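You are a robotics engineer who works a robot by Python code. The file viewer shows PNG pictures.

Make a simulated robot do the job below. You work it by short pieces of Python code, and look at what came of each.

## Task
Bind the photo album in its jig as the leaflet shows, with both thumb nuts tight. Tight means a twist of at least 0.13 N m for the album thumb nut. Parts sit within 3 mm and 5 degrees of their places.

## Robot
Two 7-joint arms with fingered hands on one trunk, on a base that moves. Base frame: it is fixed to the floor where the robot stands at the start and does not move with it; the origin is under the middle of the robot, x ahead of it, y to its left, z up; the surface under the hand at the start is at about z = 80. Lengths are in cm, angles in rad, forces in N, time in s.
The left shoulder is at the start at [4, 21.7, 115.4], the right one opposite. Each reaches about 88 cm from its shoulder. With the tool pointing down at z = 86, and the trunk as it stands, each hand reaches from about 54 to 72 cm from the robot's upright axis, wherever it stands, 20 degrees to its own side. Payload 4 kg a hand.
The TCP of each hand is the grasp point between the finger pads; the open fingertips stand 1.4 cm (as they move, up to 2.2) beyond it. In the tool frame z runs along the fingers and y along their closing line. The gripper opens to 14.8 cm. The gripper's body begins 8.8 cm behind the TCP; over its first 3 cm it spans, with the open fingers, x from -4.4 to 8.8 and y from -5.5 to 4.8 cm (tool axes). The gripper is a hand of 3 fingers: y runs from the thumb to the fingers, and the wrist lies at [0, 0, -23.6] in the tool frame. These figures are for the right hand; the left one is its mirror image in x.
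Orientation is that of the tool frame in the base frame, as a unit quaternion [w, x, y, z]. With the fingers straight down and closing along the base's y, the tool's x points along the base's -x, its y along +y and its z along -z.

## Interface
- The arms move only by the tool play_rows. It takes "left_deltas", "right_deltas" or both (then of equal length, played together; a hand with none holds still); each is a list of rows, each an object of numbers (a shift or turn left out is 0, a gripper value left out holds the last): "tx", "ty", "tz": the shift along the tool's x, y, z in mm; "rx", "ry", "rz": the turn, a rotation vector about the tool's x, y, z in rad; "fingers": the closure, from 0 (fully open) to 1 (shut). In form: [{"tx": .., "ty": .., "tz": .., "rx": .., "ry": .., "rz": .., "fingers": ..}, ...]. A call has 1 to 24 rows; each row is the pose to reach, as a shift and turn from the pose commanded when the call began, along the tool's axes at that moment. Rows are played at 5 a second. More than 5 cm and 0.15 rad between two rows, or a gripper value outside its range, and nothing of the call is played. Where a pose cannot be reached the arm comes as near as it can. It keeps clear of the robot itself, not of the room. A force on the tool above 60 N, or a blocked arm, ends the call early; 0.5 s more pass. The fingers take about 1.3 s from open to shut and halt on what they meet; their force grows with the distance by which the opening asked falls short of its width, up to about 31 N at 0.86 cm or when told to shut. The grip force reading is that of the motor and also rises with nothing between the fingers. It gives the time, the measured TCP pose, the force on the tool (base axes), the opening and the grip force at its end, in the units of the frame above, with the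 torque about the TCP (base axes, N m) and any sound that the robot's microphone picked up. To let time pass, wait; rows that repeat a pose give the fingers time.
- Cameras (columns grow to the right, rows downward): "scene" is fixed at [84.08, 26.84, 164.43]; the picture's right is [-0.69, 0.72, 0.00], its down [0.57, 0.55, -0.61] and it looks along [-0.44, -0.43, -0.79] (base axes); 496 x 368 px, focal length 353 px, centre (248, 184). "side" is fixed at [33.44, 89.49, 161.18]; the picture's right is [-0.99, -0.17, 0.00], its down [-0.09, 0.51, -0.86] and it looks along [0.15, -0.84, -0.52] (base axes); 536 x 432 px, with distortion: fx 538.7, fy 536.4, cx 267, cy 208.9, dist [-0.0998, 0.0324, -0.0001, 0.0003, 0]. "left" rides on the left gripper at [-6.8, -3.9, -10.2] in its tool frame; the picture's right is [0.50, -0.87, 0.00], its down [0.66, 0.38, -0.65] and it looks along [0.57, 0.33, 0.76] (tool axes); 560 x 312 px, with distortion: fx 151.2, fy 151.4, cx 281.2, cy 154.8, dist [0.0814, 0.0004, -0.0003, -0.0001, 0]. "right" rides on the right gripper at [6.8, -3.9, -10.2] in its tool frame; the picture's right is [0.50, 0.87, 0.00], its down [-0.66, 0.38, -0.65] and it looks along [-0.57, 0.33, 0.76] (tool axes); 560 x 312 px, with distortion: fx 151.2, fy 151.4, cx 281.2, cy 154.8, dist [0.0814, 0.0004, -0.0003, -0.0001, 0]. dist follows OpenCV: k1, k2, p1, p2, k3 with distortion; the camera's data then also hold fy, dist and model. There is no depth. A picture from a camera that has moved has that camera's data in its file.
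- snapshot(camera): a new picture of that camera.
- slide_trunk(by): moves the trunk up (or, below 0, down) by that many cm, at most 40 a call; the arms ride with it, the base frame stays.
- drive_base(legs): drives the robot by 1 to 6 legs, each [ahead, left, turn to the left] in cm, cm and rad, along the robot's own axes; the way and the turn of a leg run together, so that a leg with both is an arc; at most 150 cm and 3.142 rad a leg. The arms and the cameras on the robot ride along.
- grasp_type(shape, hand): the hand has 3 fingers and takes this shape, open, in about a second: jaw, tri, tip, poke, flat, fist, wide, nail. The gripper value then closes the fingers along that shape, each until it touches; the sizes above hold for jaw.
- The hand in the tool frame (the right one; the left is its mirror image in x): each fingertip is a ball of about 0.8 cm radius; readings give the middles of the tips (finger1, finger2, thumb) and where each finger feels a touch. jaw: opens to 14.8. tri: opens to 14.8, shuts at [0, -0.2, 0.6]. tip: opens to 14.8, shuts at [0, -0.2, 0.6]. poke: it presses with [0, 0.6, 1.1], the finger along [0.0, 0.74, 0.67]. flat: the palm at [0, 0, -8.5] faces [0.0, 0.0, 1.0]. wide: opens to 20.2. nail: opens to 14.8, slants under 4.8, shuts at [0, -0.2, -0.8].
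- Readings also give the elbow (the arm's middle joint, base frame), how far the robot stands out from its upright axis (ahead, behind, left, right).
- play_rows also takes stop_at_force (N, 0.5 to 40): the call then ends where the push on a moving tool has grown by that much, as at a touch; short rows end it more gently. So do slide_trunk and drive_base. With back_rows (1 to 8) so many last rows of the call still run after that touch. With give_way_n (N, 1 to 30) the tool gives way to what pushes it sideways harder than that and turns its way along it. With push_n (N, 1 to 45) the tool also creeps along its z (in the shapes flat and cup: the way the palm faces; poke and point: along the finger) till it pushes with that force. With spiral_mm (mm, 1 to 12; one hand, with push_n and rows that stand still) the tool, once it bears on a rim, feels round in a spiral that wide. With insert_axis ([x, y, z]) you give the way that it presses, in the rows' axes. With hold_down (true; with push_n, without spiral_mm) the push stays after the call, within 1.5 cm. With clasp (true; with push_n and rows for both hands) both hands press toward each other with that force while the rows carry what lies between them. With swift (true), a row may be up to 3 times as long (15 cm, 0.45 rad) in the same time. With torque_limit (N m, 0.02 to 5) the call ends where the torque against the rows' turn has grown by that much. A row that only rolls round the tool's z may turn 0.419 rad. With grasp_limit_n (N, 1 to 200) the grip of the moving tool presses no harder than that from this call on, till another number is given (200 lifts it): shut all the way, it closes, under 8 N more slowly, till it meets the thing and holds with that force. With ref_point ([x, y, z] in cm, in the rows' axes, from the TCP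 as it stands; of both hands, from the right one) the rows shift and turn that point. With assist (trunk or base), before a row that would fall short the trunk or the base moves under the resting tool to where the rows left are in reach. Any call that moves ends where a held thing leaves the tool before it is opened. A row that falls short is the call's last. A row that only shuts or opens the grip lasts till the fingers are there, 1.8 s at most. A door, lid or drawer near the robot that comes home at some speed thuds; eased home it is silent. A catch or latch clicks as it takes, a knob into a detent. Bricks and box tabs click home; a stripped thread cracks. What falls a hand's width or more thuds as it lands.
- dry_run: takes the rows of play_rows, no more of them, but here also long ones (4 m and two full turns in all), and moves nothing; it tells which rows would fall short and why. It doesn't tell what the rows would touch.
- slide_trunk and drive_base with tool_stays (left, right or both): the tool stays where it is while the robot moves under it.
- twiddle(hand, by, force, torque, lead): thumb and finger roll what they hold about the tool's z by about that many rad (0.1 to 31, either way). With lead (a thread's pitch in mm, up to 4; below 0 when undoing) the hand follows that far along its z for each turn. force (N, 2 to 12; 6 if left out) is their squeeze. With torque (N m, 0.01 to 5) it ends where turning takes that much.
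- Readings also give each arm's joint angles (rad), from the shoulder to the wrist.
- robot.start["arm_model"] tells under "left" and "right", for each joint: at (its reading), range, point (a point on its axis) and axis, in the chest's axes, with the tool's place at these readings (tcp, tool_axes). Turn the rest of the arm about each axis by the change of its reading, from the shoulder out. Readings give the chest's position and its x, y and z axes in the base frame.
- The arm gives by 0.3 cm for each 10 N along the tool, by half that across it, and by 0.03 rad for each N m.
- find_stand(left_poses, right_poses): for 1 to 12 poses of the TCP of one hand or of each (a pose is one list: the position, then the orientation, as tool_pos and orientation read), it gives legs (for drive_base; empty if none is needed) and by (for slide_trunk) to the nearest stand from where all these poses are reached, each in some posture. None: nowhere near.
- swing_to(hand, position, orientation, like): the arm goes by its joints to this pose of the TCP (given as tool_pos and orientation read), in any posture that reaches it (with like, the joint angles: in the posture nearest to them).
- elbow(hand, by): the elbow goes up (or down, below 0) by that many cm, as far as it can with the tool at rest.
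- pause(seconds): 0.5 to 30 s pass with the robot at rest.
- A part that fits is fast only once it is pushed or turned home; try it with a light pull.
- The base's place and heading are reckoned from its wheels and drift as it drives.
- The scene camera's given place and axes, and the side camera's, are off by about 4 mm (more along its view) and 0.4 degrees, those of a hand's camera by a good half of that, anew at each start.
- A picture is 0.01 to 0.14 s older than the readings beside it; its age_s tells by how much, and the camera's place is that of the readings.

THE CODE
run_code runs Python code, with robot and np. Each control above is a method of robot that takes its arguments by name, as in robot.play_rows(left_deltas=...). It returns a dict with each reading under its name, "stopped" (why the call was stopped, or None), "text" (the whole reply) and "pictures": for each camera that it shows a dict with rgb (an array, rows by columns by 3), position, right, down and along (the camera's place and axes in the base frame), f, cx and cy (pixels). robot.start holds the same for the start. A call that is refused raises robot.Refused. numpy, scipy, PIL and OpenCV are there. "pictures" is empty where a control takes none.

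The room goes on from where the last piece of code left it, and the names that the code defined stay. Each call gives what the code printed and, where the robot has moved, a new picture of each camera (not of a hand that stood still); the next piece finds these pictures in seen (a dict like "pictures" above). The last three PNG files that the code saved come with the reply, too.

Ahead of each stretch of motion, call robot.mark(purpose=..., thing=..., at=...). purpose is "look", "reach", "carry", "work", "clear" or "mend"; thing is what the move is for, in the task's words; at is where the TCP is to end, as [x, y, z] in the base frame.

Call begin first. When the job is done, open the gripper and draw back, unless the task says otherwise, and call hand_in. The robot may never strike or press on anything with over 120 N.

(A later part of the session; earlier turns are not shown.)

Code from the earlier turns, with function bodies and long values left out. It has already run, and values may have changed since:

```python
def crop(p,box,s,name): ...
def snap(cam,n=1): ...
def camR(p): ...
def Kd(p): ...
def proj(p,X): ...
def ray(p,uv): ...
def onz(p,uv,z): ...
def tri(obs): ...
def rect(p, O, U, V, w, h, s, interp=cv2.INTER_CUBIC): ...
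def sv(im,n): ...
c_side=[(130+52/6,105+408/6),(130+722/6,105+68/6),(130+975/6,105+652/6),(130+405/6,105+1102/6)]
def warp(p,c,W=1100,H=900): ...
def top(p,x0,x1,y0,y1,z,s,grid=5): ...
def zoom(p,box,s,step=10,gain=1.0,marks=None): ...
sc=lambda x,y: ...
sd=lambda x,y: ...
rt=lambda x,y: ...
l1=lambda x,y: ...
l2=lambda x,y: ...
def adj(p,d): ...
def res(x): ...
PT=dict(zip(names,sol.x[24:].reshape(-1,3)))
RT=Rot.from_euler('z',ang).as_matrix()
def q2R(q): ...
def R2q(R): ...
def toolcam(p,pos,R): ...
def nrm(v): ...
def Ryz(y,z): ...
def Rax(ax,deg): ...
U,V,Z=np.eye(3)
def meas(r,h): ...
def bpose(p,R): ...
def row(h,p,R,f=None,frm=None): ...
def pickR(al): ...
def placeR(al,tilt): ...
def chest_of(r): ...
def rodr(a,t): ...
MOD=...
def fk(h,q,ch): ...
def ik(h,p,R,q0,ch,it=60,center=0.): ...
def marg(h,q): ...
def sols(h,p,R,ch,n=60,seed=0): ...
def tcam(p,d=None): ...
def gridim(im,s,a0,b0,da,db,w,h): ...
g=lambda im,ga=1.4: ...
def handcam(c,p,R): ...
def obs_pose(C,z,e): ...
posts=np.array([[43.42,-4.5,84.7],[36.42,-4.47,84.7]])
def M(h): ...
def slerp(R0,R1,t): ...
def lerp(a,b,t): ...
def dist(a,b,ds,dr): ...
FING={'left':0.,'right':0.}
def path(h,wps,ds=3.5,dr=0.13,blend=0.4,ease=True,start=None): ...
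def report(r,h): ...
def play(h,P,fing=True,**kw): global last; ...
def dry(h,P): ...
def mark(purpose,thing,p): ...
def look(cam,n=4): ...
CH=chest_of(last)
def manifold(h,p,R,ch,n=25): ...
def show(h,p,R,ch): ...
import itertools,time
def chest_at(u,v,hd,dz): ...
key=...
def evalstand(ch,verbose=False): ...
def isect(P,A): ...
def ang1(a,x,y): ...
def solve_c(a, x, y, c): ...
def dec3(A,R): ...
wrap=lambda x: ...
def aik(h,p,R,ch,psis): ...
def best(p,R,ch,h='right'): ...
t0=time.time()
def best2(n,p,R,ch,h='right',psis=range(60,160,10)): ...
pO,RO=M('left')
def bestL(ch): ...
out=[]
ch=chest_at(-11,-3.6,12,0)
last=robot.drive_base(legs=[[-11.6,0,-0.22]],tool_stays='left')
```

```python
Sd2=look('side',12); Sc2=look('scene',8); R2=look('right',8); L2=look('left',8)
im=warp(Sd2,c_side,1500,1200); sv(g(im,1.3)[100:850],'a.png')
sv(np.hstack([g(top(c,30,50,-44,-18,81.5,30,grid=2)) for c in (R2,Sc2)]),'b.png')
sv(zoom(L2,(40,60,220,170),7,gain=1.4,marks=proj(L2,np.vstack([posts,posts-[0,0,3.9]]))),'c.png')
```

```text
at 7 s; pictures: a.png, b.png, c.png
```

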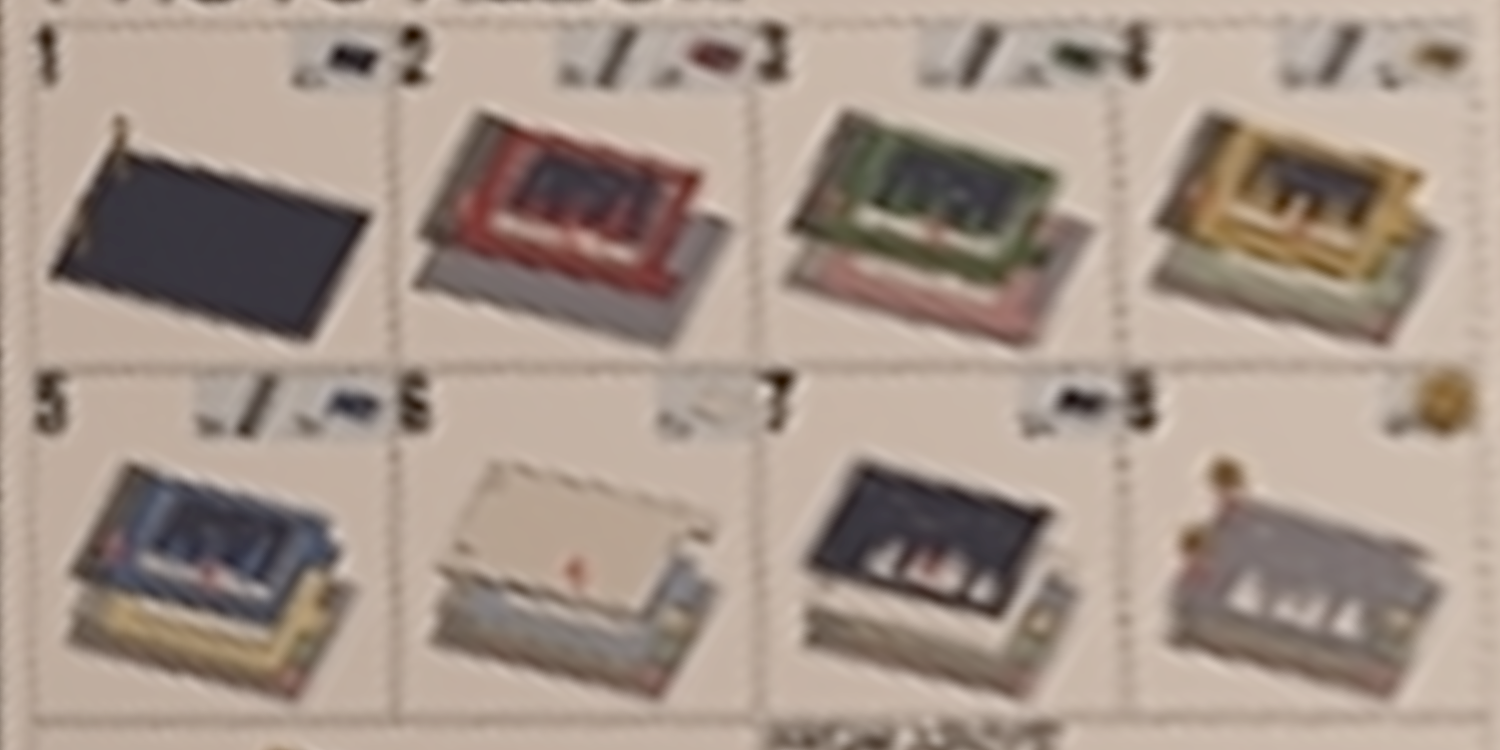

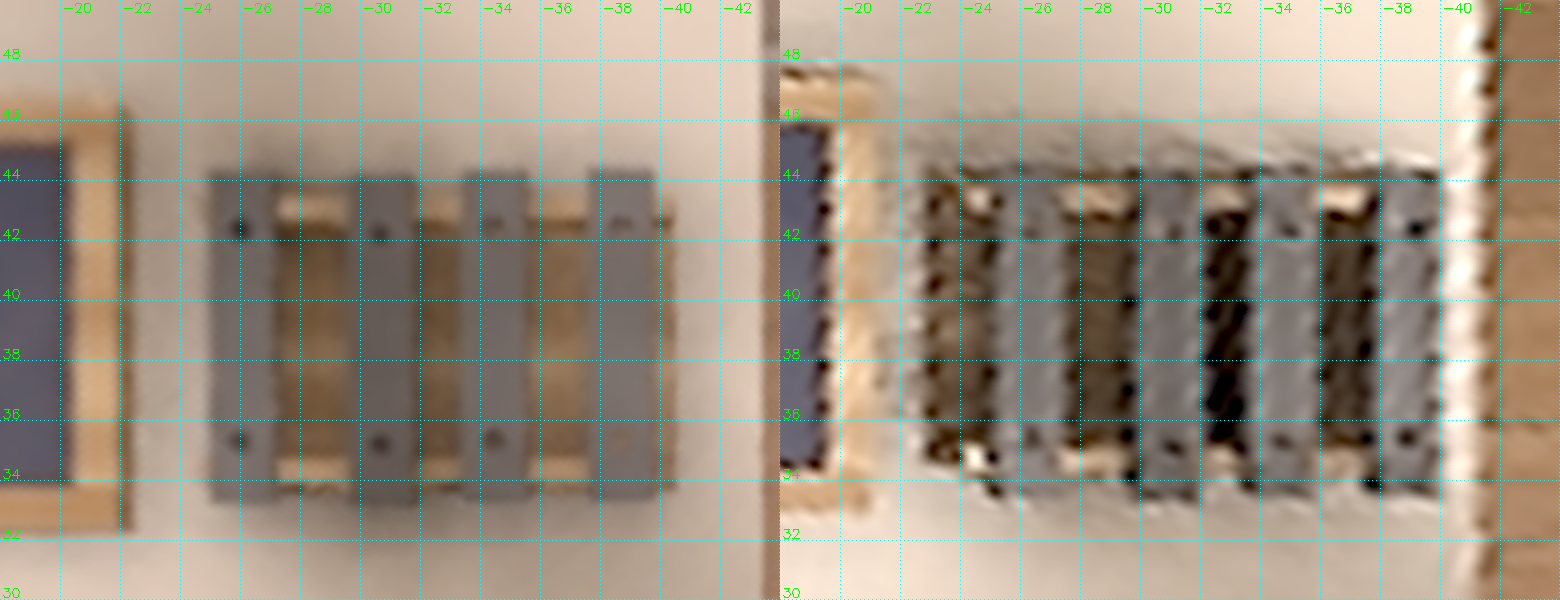

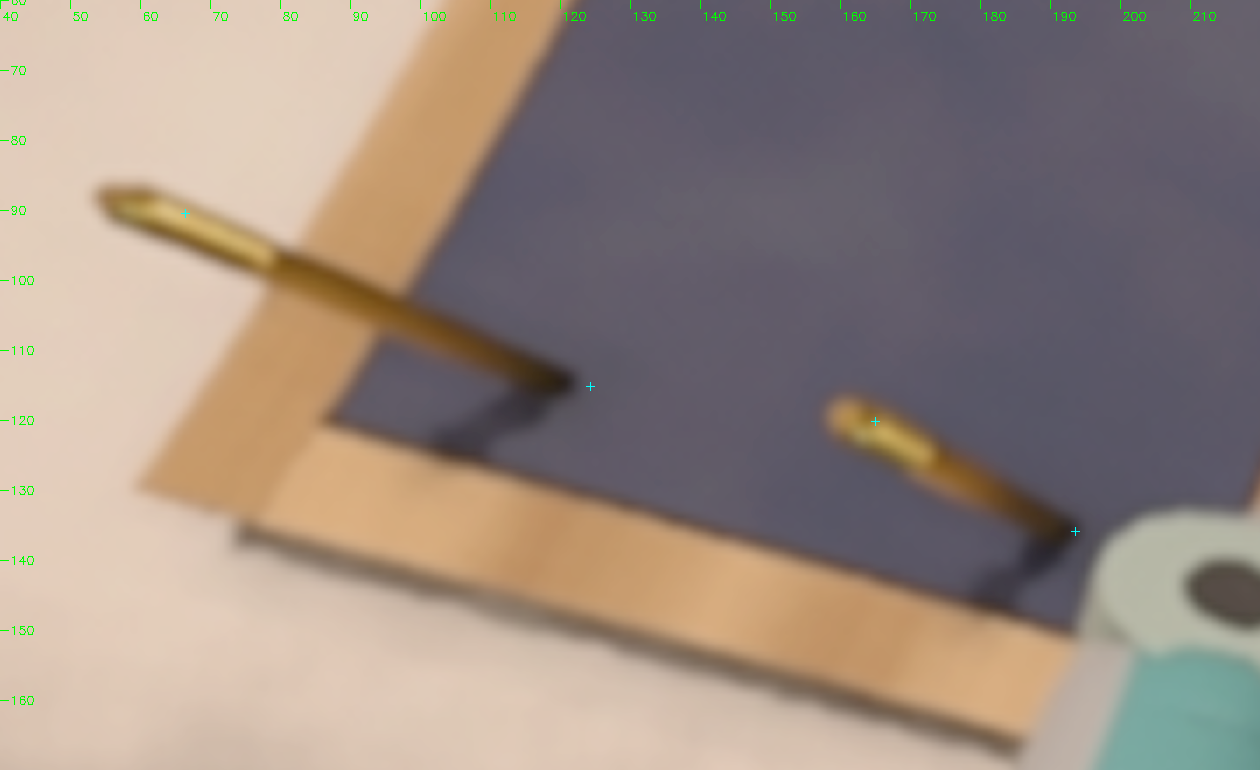

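```python
def qnow(h): return np.array(last[h+'_joint angles'])
def swingplan(n,p,R,h='right',psis=range(90,140,5),verbose=True):
    ch=chest_of(last); b=best2(n,p,R,ch,h,psis); q1=b[2]; q0=qnow(h)
    if verbose:
        print(b)
        for t in np.linspace(0,1,9):
            pp,RR,P,A=fk(h,q0+(q1-q0)*t,ch); print('  ',pp.round(1),RR[:,2].round(2),'cam',(pp+RR@[6.8,-3.9,-10.2]).round(0))
    return q1
pS,RSw=np.array([44,-16,94.]),pickR(76)
q1=swingplan('pre',pS,RSw)
```

```text
(np.float64(0.25), 120, array([ 1.633,  1.063, -2.228,  1.497, -2.617, -1.093, -0.273]), array([ 23.341, -49.632, 115.133]))
   [ 33.  -37.9 112.1] [ 0.  0. -1.] cam [ 27. -43. 122.]
   [ 39.5 -46.8 109.1] [ 0.32  0.   -0.95] cam [ 32. -53. 117.]
   [ 44.6 -53.1 105.4] [ 0.57 -0.01 -0.82] cam [ 36. -60. 112.]
   [ 49.3 -54.8 101.5] [ 0.75  0.02 -0.66] cam [ 42. -63. 108.]
   [ 53.7 -51.1  98.4] [ 0.86  0.14 -0.48] cam [ 47. -60. 106.]
   [ 56.7 -42.5  96.9] [ 0.88  0.36 -0.3 ] cam [ 51. -51. 105.]
   [ 56.3 -31.2  96.6] [ 0.75  0.65 -0.16] cam [ 52. -39. 105.]
   [ 51.6 -21.   96. ] [ 0.43  0.89 -0.13] cam [ 47. -29. 105.]
   [ 44. -16.  94.] [ 0.    0.97 -0.24] cam [ 40. -24. 103.]
at 7 s; pictures: none, as the robot has not moved
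```

```python
def swing(h,p,R,q):
    global last
    b=bpose(p,R); last=robot.swing_to(hand=h,position=b[:3],orientation=b[3:],like=[float(a) for a in q]); report(last,h)
RP=pickR(80)
pG=np.array([43.87,3.0,88.5]); pPre=pG-3.2*RP[:,2]
mark('reach','the red page',pPre)
swing('right',pS,RSw,q1)
P=path('right',[(pG-10*RP[:,2]+[0,0,1.0],RP,.8),(pPre,RP,.882)],ds=2.2)
if dry('right',P): play('right',P)
print(last['right_fingertips'],last['right_elbow'])
```

```text
right t 13.3 stopped None p [ 44.06 -15.96  93.94] F [ 0.5  0.2 -0.3] T [ 0.01 -0.03  0.  ] w 14.79 grip 0.1 q [1.648, 1.082, -2.224, 1.534, -2.641, -1.059, -0.271]
dry: 9 every row is in reach
right t 15.7 stopped None p [43.61 -0.2  88.97] F [0.7 0.6 1. ] T [ 0.02 -0.   -0.02] w 2.43 grip 11.1 q [1.395, 0.778, -2.044, 1.525, -2.501, -0.759, -0.592]
    right joints allow a turn about the tool's z of : [3.84, -2.618]
   err [-0.26 -0.05 -0.09] [-0.26 -0.05  0.37]
[[1.09, 0.63, 0.24], [-1.01, 0.65, 0.25], [0.02, -1.89, 0.31]] [9.01, -49.85, 109.66]
at 16 s; pictures: scene, right, side
```

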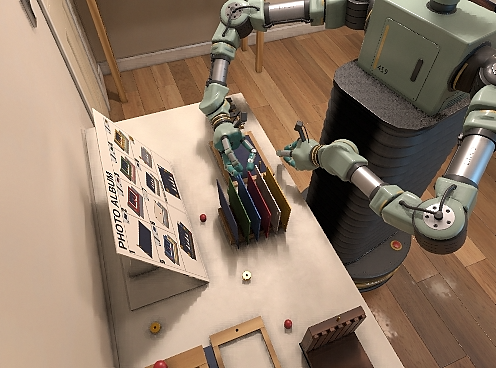

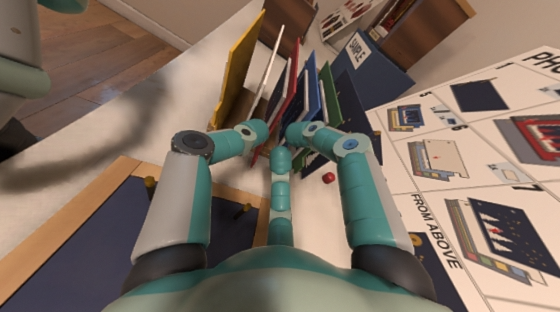

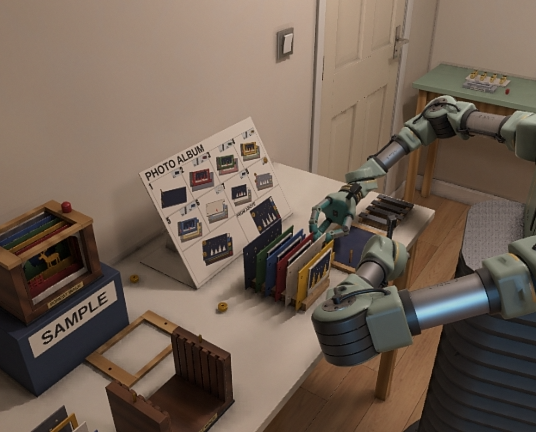

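```python
r=robot.snapshot(camera='right'); print(r['text'])
R3=look('right',6); L3=look('left',6); Sc3=look('scene',6)
sv(zoom(R3,(190,0,380,200),6,gain=1.3),'a.png')
sv(zoom(L3,(0,0,300,312),4,gain=1.3),'b.png')
sv(zoom(Sc3,(205,120,295,220),10,gain=1.3),'c.png')
```

```text
taken
at 16 s; pictures: a.png, b.png, c.png
```

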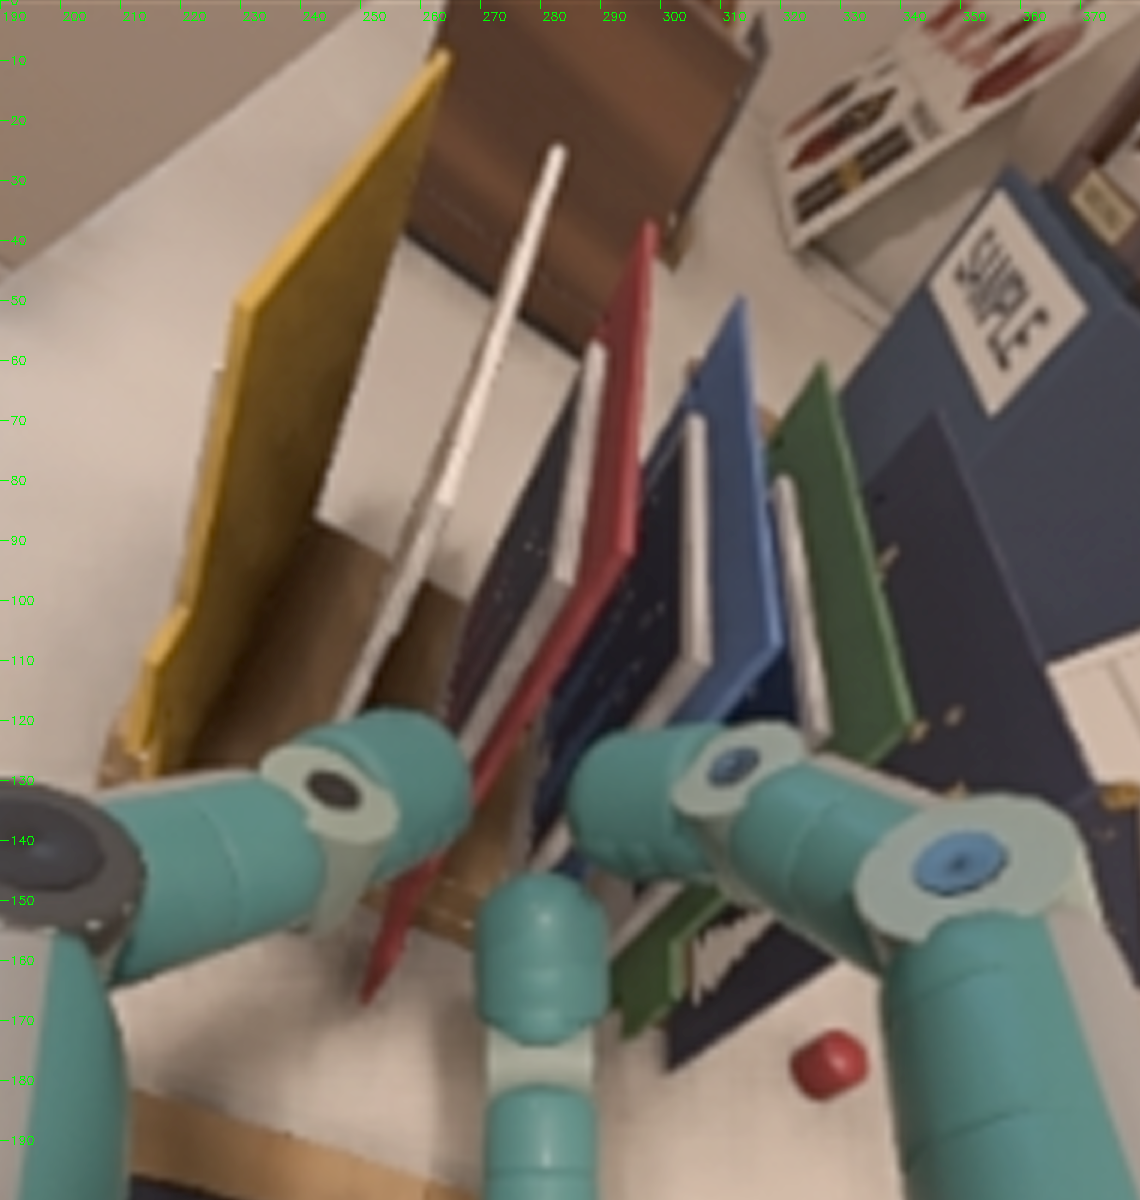

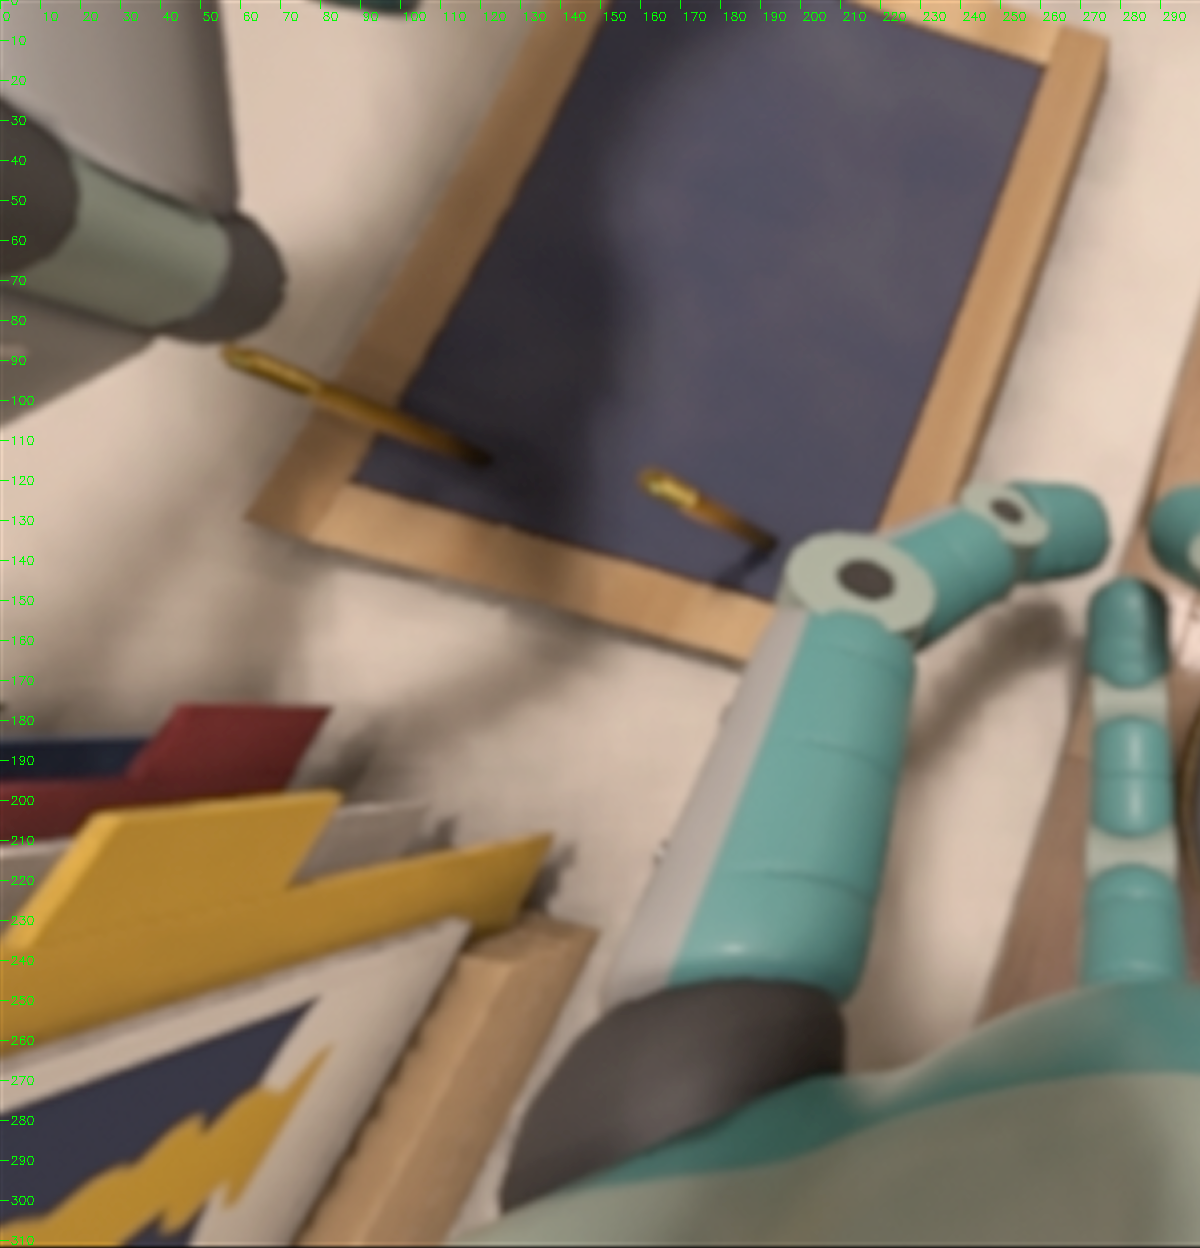

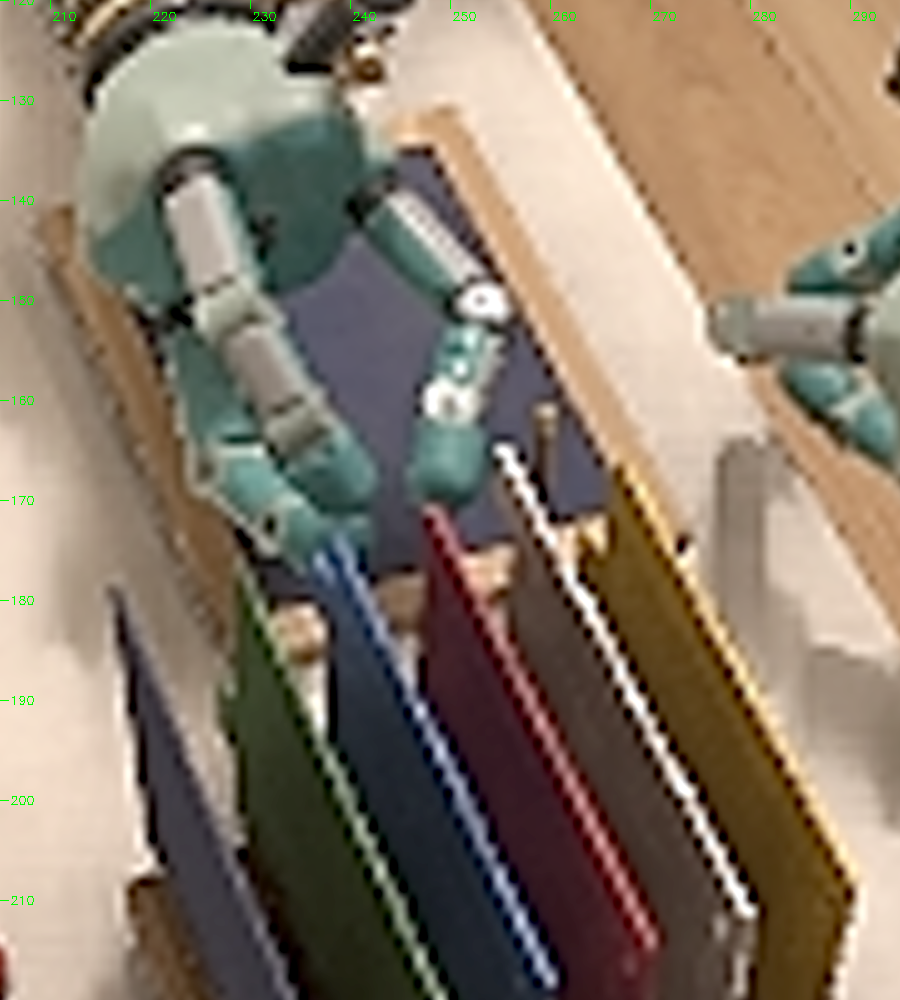

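```python
last=robot.pause(seconds=0.5); report(last,'right'); print(last['right_fingertips'])
R3=look('right',8); pr,Rr=M('right')
def circ(c,C,r,n=24):
    d=nrm(C-c['position']); a=nrm(np.cross(d,[.3,.5,.8])); b=np.cross(d,a)
    return proj(c,[C+r*(a*np.cos(t)+b*np.sin(t)) for t in np.linspace(0,2*np.pi,n,endpoint=False)])
ct=toolcam(R3,pr,Rr); print(ct['position'],ct['along'])
mk=np.vstack([circ(ct,np.array(t),.8) for t in last['right_fingertips']])
pk=np.array([RT.T@PT[n] for n in ['yel_TL','yel_TR','wht_TL','red_TL','red_TR','blu_TL','blu_TR','grn_TL','grn_TR','cov_TL','knob']])
sv(zoom(R3,(200,0,360,200),7,gain=1.3,marks=np.vstack([mk,proj(R3,pk)])),'a.png')
sv(zoom(R3,(60,130,300,312),5,gain=1.5,marks=proj(R3,np.vstack([posts,posts-[0,0,3.9],[RT.T@PT[n] for n in ['jig_NL','in_NL']]]))),'b.png')
```

```text
right t 16.3 stopped None p [43.59 -0.2  88.96] F [0.6 0.1 0.3] T [ 0.03 -0.03  0.  ] w 1.56 grip 0.1 q [1.395, 0.778, -2.044, 1.525, -2.501, -0.757, -0.592]
    left_mean force : [-0.27, -0.18, -0.06]
    right_mean force : [-0.12, 0.15, 0.11]
[[0.67, 0.19, 0.22], [-0.7, 0.25, 0.26], [0.0, -1.22, 0.3]]
[  6.958  -3.809 -10.25 ] [-0.568  0.328  0.755]
at 16 s; pictures: scene, right, side, a.png, b.png
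```

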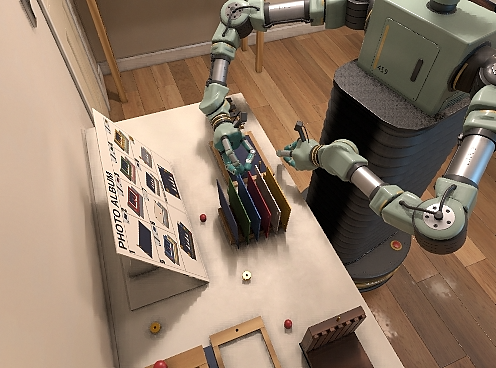

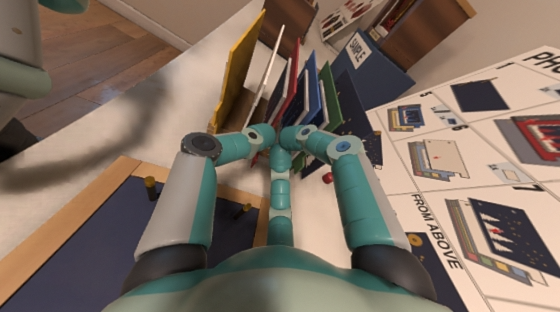

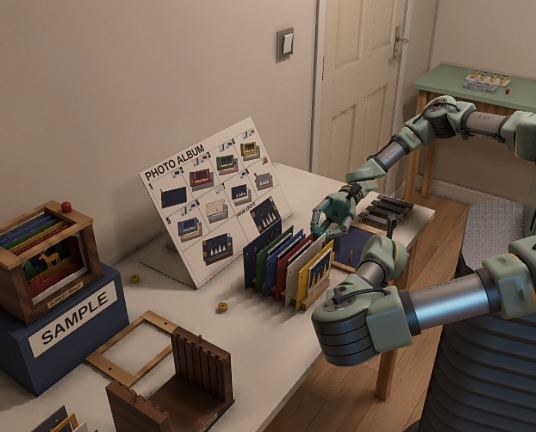

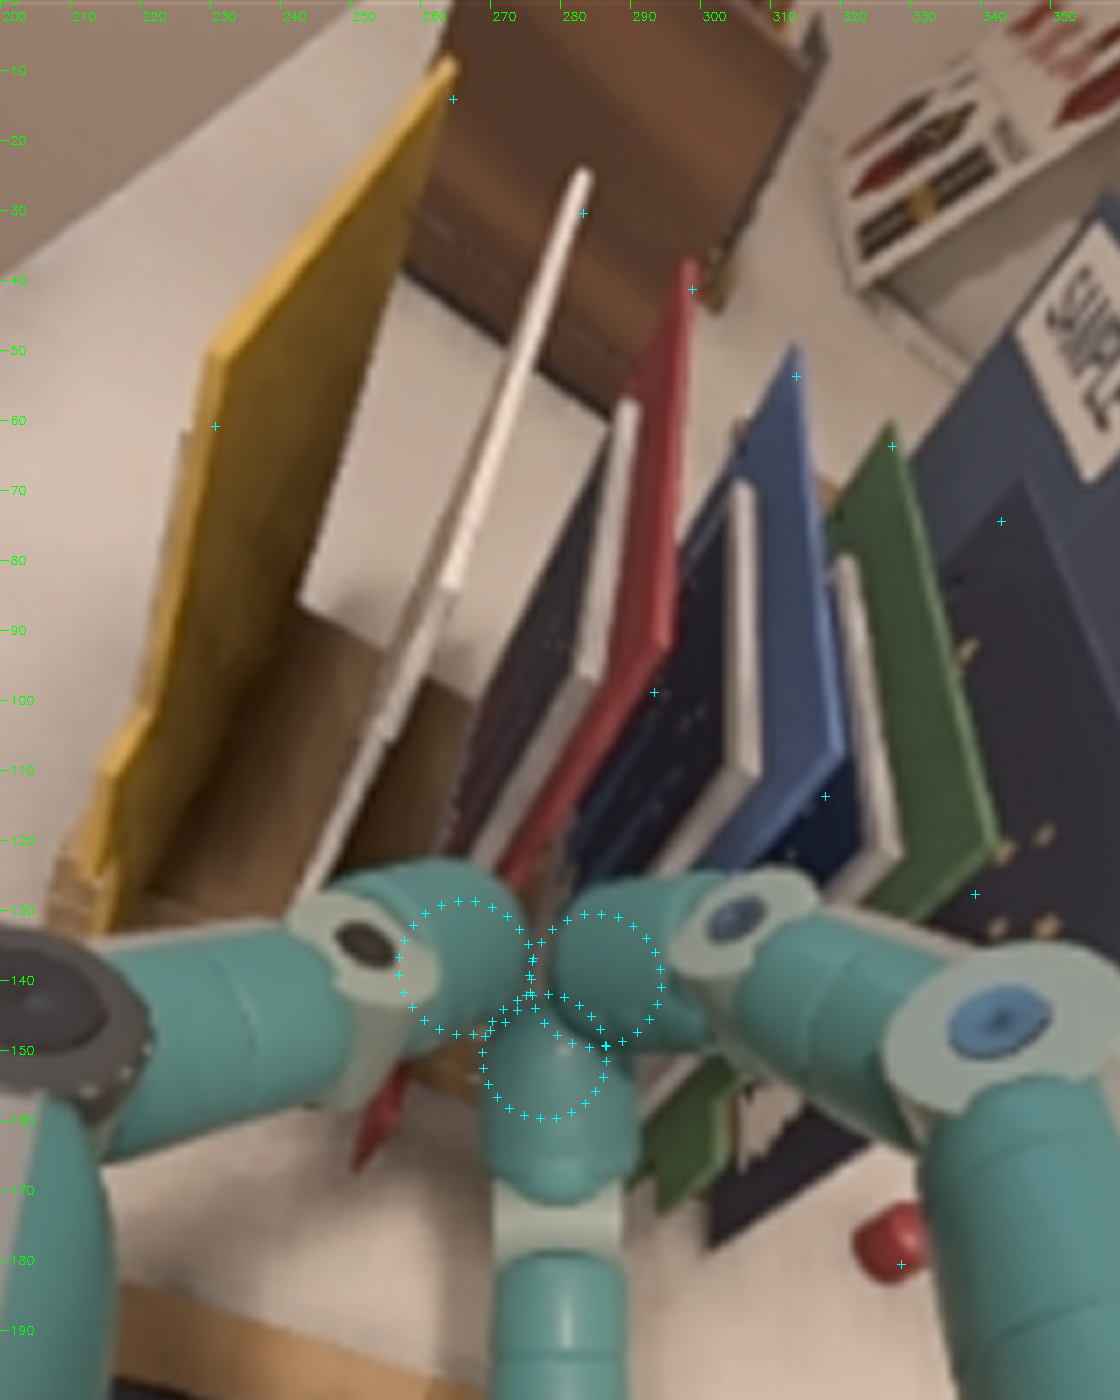

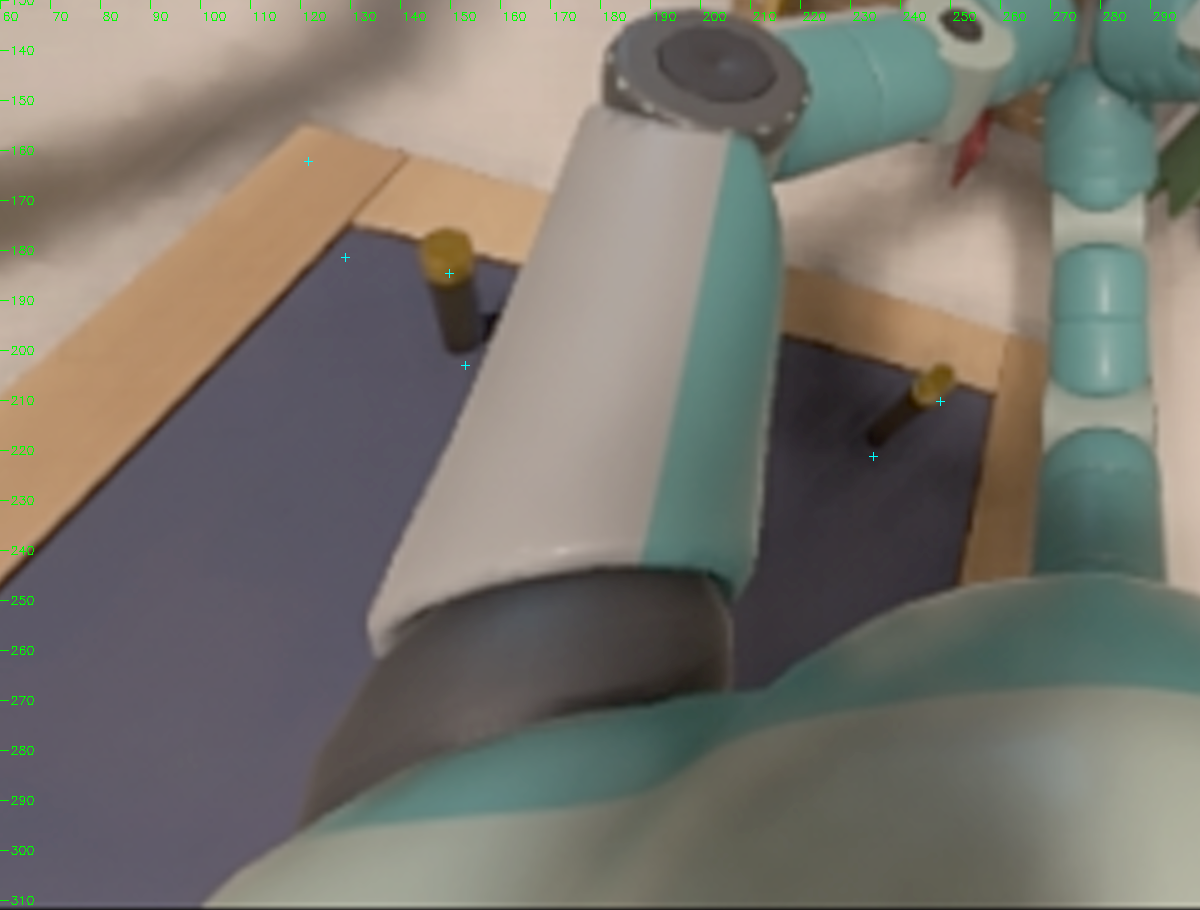

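```python
print(last['text'])
last=robot.play_rows(right_deltas=[{'fingers':.83}]*4); FING['right']=.83
report(last,'right'); print(last['right_fingertips'])
```

```text
time_s: 16.3
left_tool_pos: [22.38, -16.15, 84.06]
left_orientation: [0.184, 0.5, 0.749, -0.394]
left_ft_force: [0.3, 0.5, 0.4]
left_mean force: [-0.27, -0.18, -0.06]
left_torque: [0.02, -0.02, 0.02]
left_width: 1.12
left_finger_force: 0.1
left_shape: jaw
left_fingertips: [[-1.09, 0.69, 0.56], [1.09, 0.65, 0.61], [-0.07, -1.29, 0.58]]
left_joint angles: [1.232, 0.489, -1.765, 2.105, -2.443, 0.641, -0.859]
left_elbow: [31.0, 29.11, 103.9]
right_tool_pos: [39.5, -18.44, 88.96]
right_orientation: [-0.347, 0.645, 0.416, 0.539]
right_ft_force: [0.6, -0.2, 0.3]
right_mean force: [-0.12, 0.15, 0.11]
right_torque: [0.02, -0.04, 0.0]
right_width: 1.56
right_finger_force: 0.1
right_shape: jaw
right_fingertips: [[0.67, 0.19, 0.22], [-0.7, 0.25, 0.26], [0.0, -1.22, 0.3]]
right_joint angles: [1.395, 0.778, -2.044, 1.525, -2.501, -0.757, -0.592]
right_elbow: [9.01, -49.85, 109.66]
trunk travel left (down, up): [-32.7, 17.9]
robot x, y, heading: [-11.41, 1.48, -0.218]
stands out: [57.2, 27.6, 42.7, 53.4]
chest position: [-11.07, 1.18, 115.68]
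chest axes: [[0.9761, -0.2174, -0.0045], [0.2175, 0.9761, 0.0008], [0.0042, -0.0018, 1.0]]
right t 17.5 stopped None p [43.6  -0.22 88.96] F [-0.1  1.1  0. ] T [-0.01  0.02 -0.03] w 2.52 grip 0.1 q [1.395, 0.778, -2.044, 1.525, -2.501, -0.759, -0.592]
    left_mean force : [-0.03, -0.08, 0.09]
    right_mean force : [-0.03, -0.12, -0.11]
    right joints allow a turn about the tool's z of : [3.84, -2.618]
[[1.73, 0.98, 0.64], [-1.8, 1.0, 0.64], [-0.01, -2.14, 0.63]]
at 18 s; pictures: scene, right, side
```

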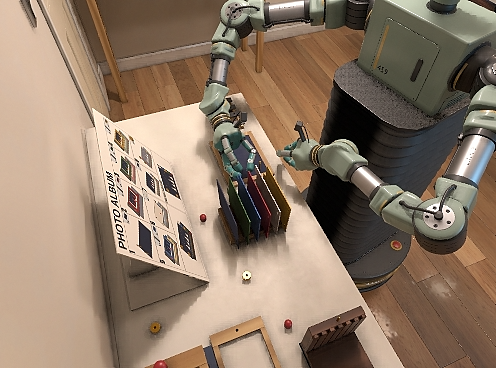

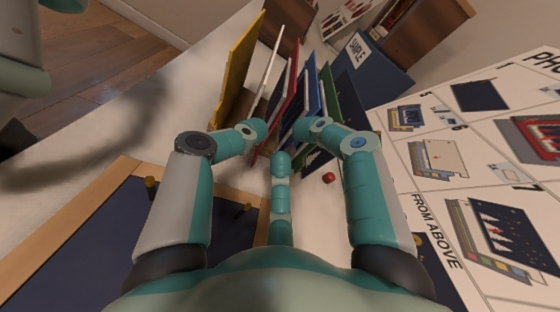

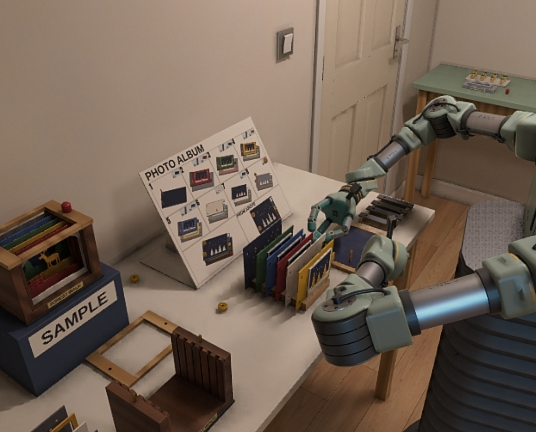

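```python
R4=look('right',8); pr,Rr=M('right')
ct=toolcam(R4,pr,Rr); print(ct['position'],ct['along'])
def nomcam(h,img):
    s=1 if h=='right' else -1
    c=dict(img); c['position']=np.array([6.8*s,-3.9,-10.2])
    e=nrm([6.8*s,-3.9,0]); a=np.radians(40.85); al=-e*np.sin(a)+Z*np.cos(a); dn=-e*np.cos(a)-Z*np.sin(a)
    c['along']=al; c['down']=dn; c['right']=np.cross(dn,al); return c
cn=nomcam('right',R4); print(cn['right'],cn['down'],cn['along'],ct['right'],ct['down'])
mk=np.vstack([circ(cn,np.array(t),.8) for t in last['right_fingertips']])
sv(zoom(R4,(235,105,325,185),14,gain=1.3,marks=mk),'a.png')
sv(zoom(R4,(200,0,360,200),7,gain=1.3),'b.png')
sv(zoom(R4,(100,140,280,240),7,gain=1.6),'c.png')
```

```text
[  6.958  -3.809 -10.25 ] [-0.568  0.328  0.755]
[ 0.498  0.867 -0.   ] [-0.656  0.376 -0.654] [-0.567  0.325  0.756] [ 0.5    0.866 -0.   ] [-0.654  0.377 -0.656]
at 18 s; pictures: a.png, b.png, c.png
```

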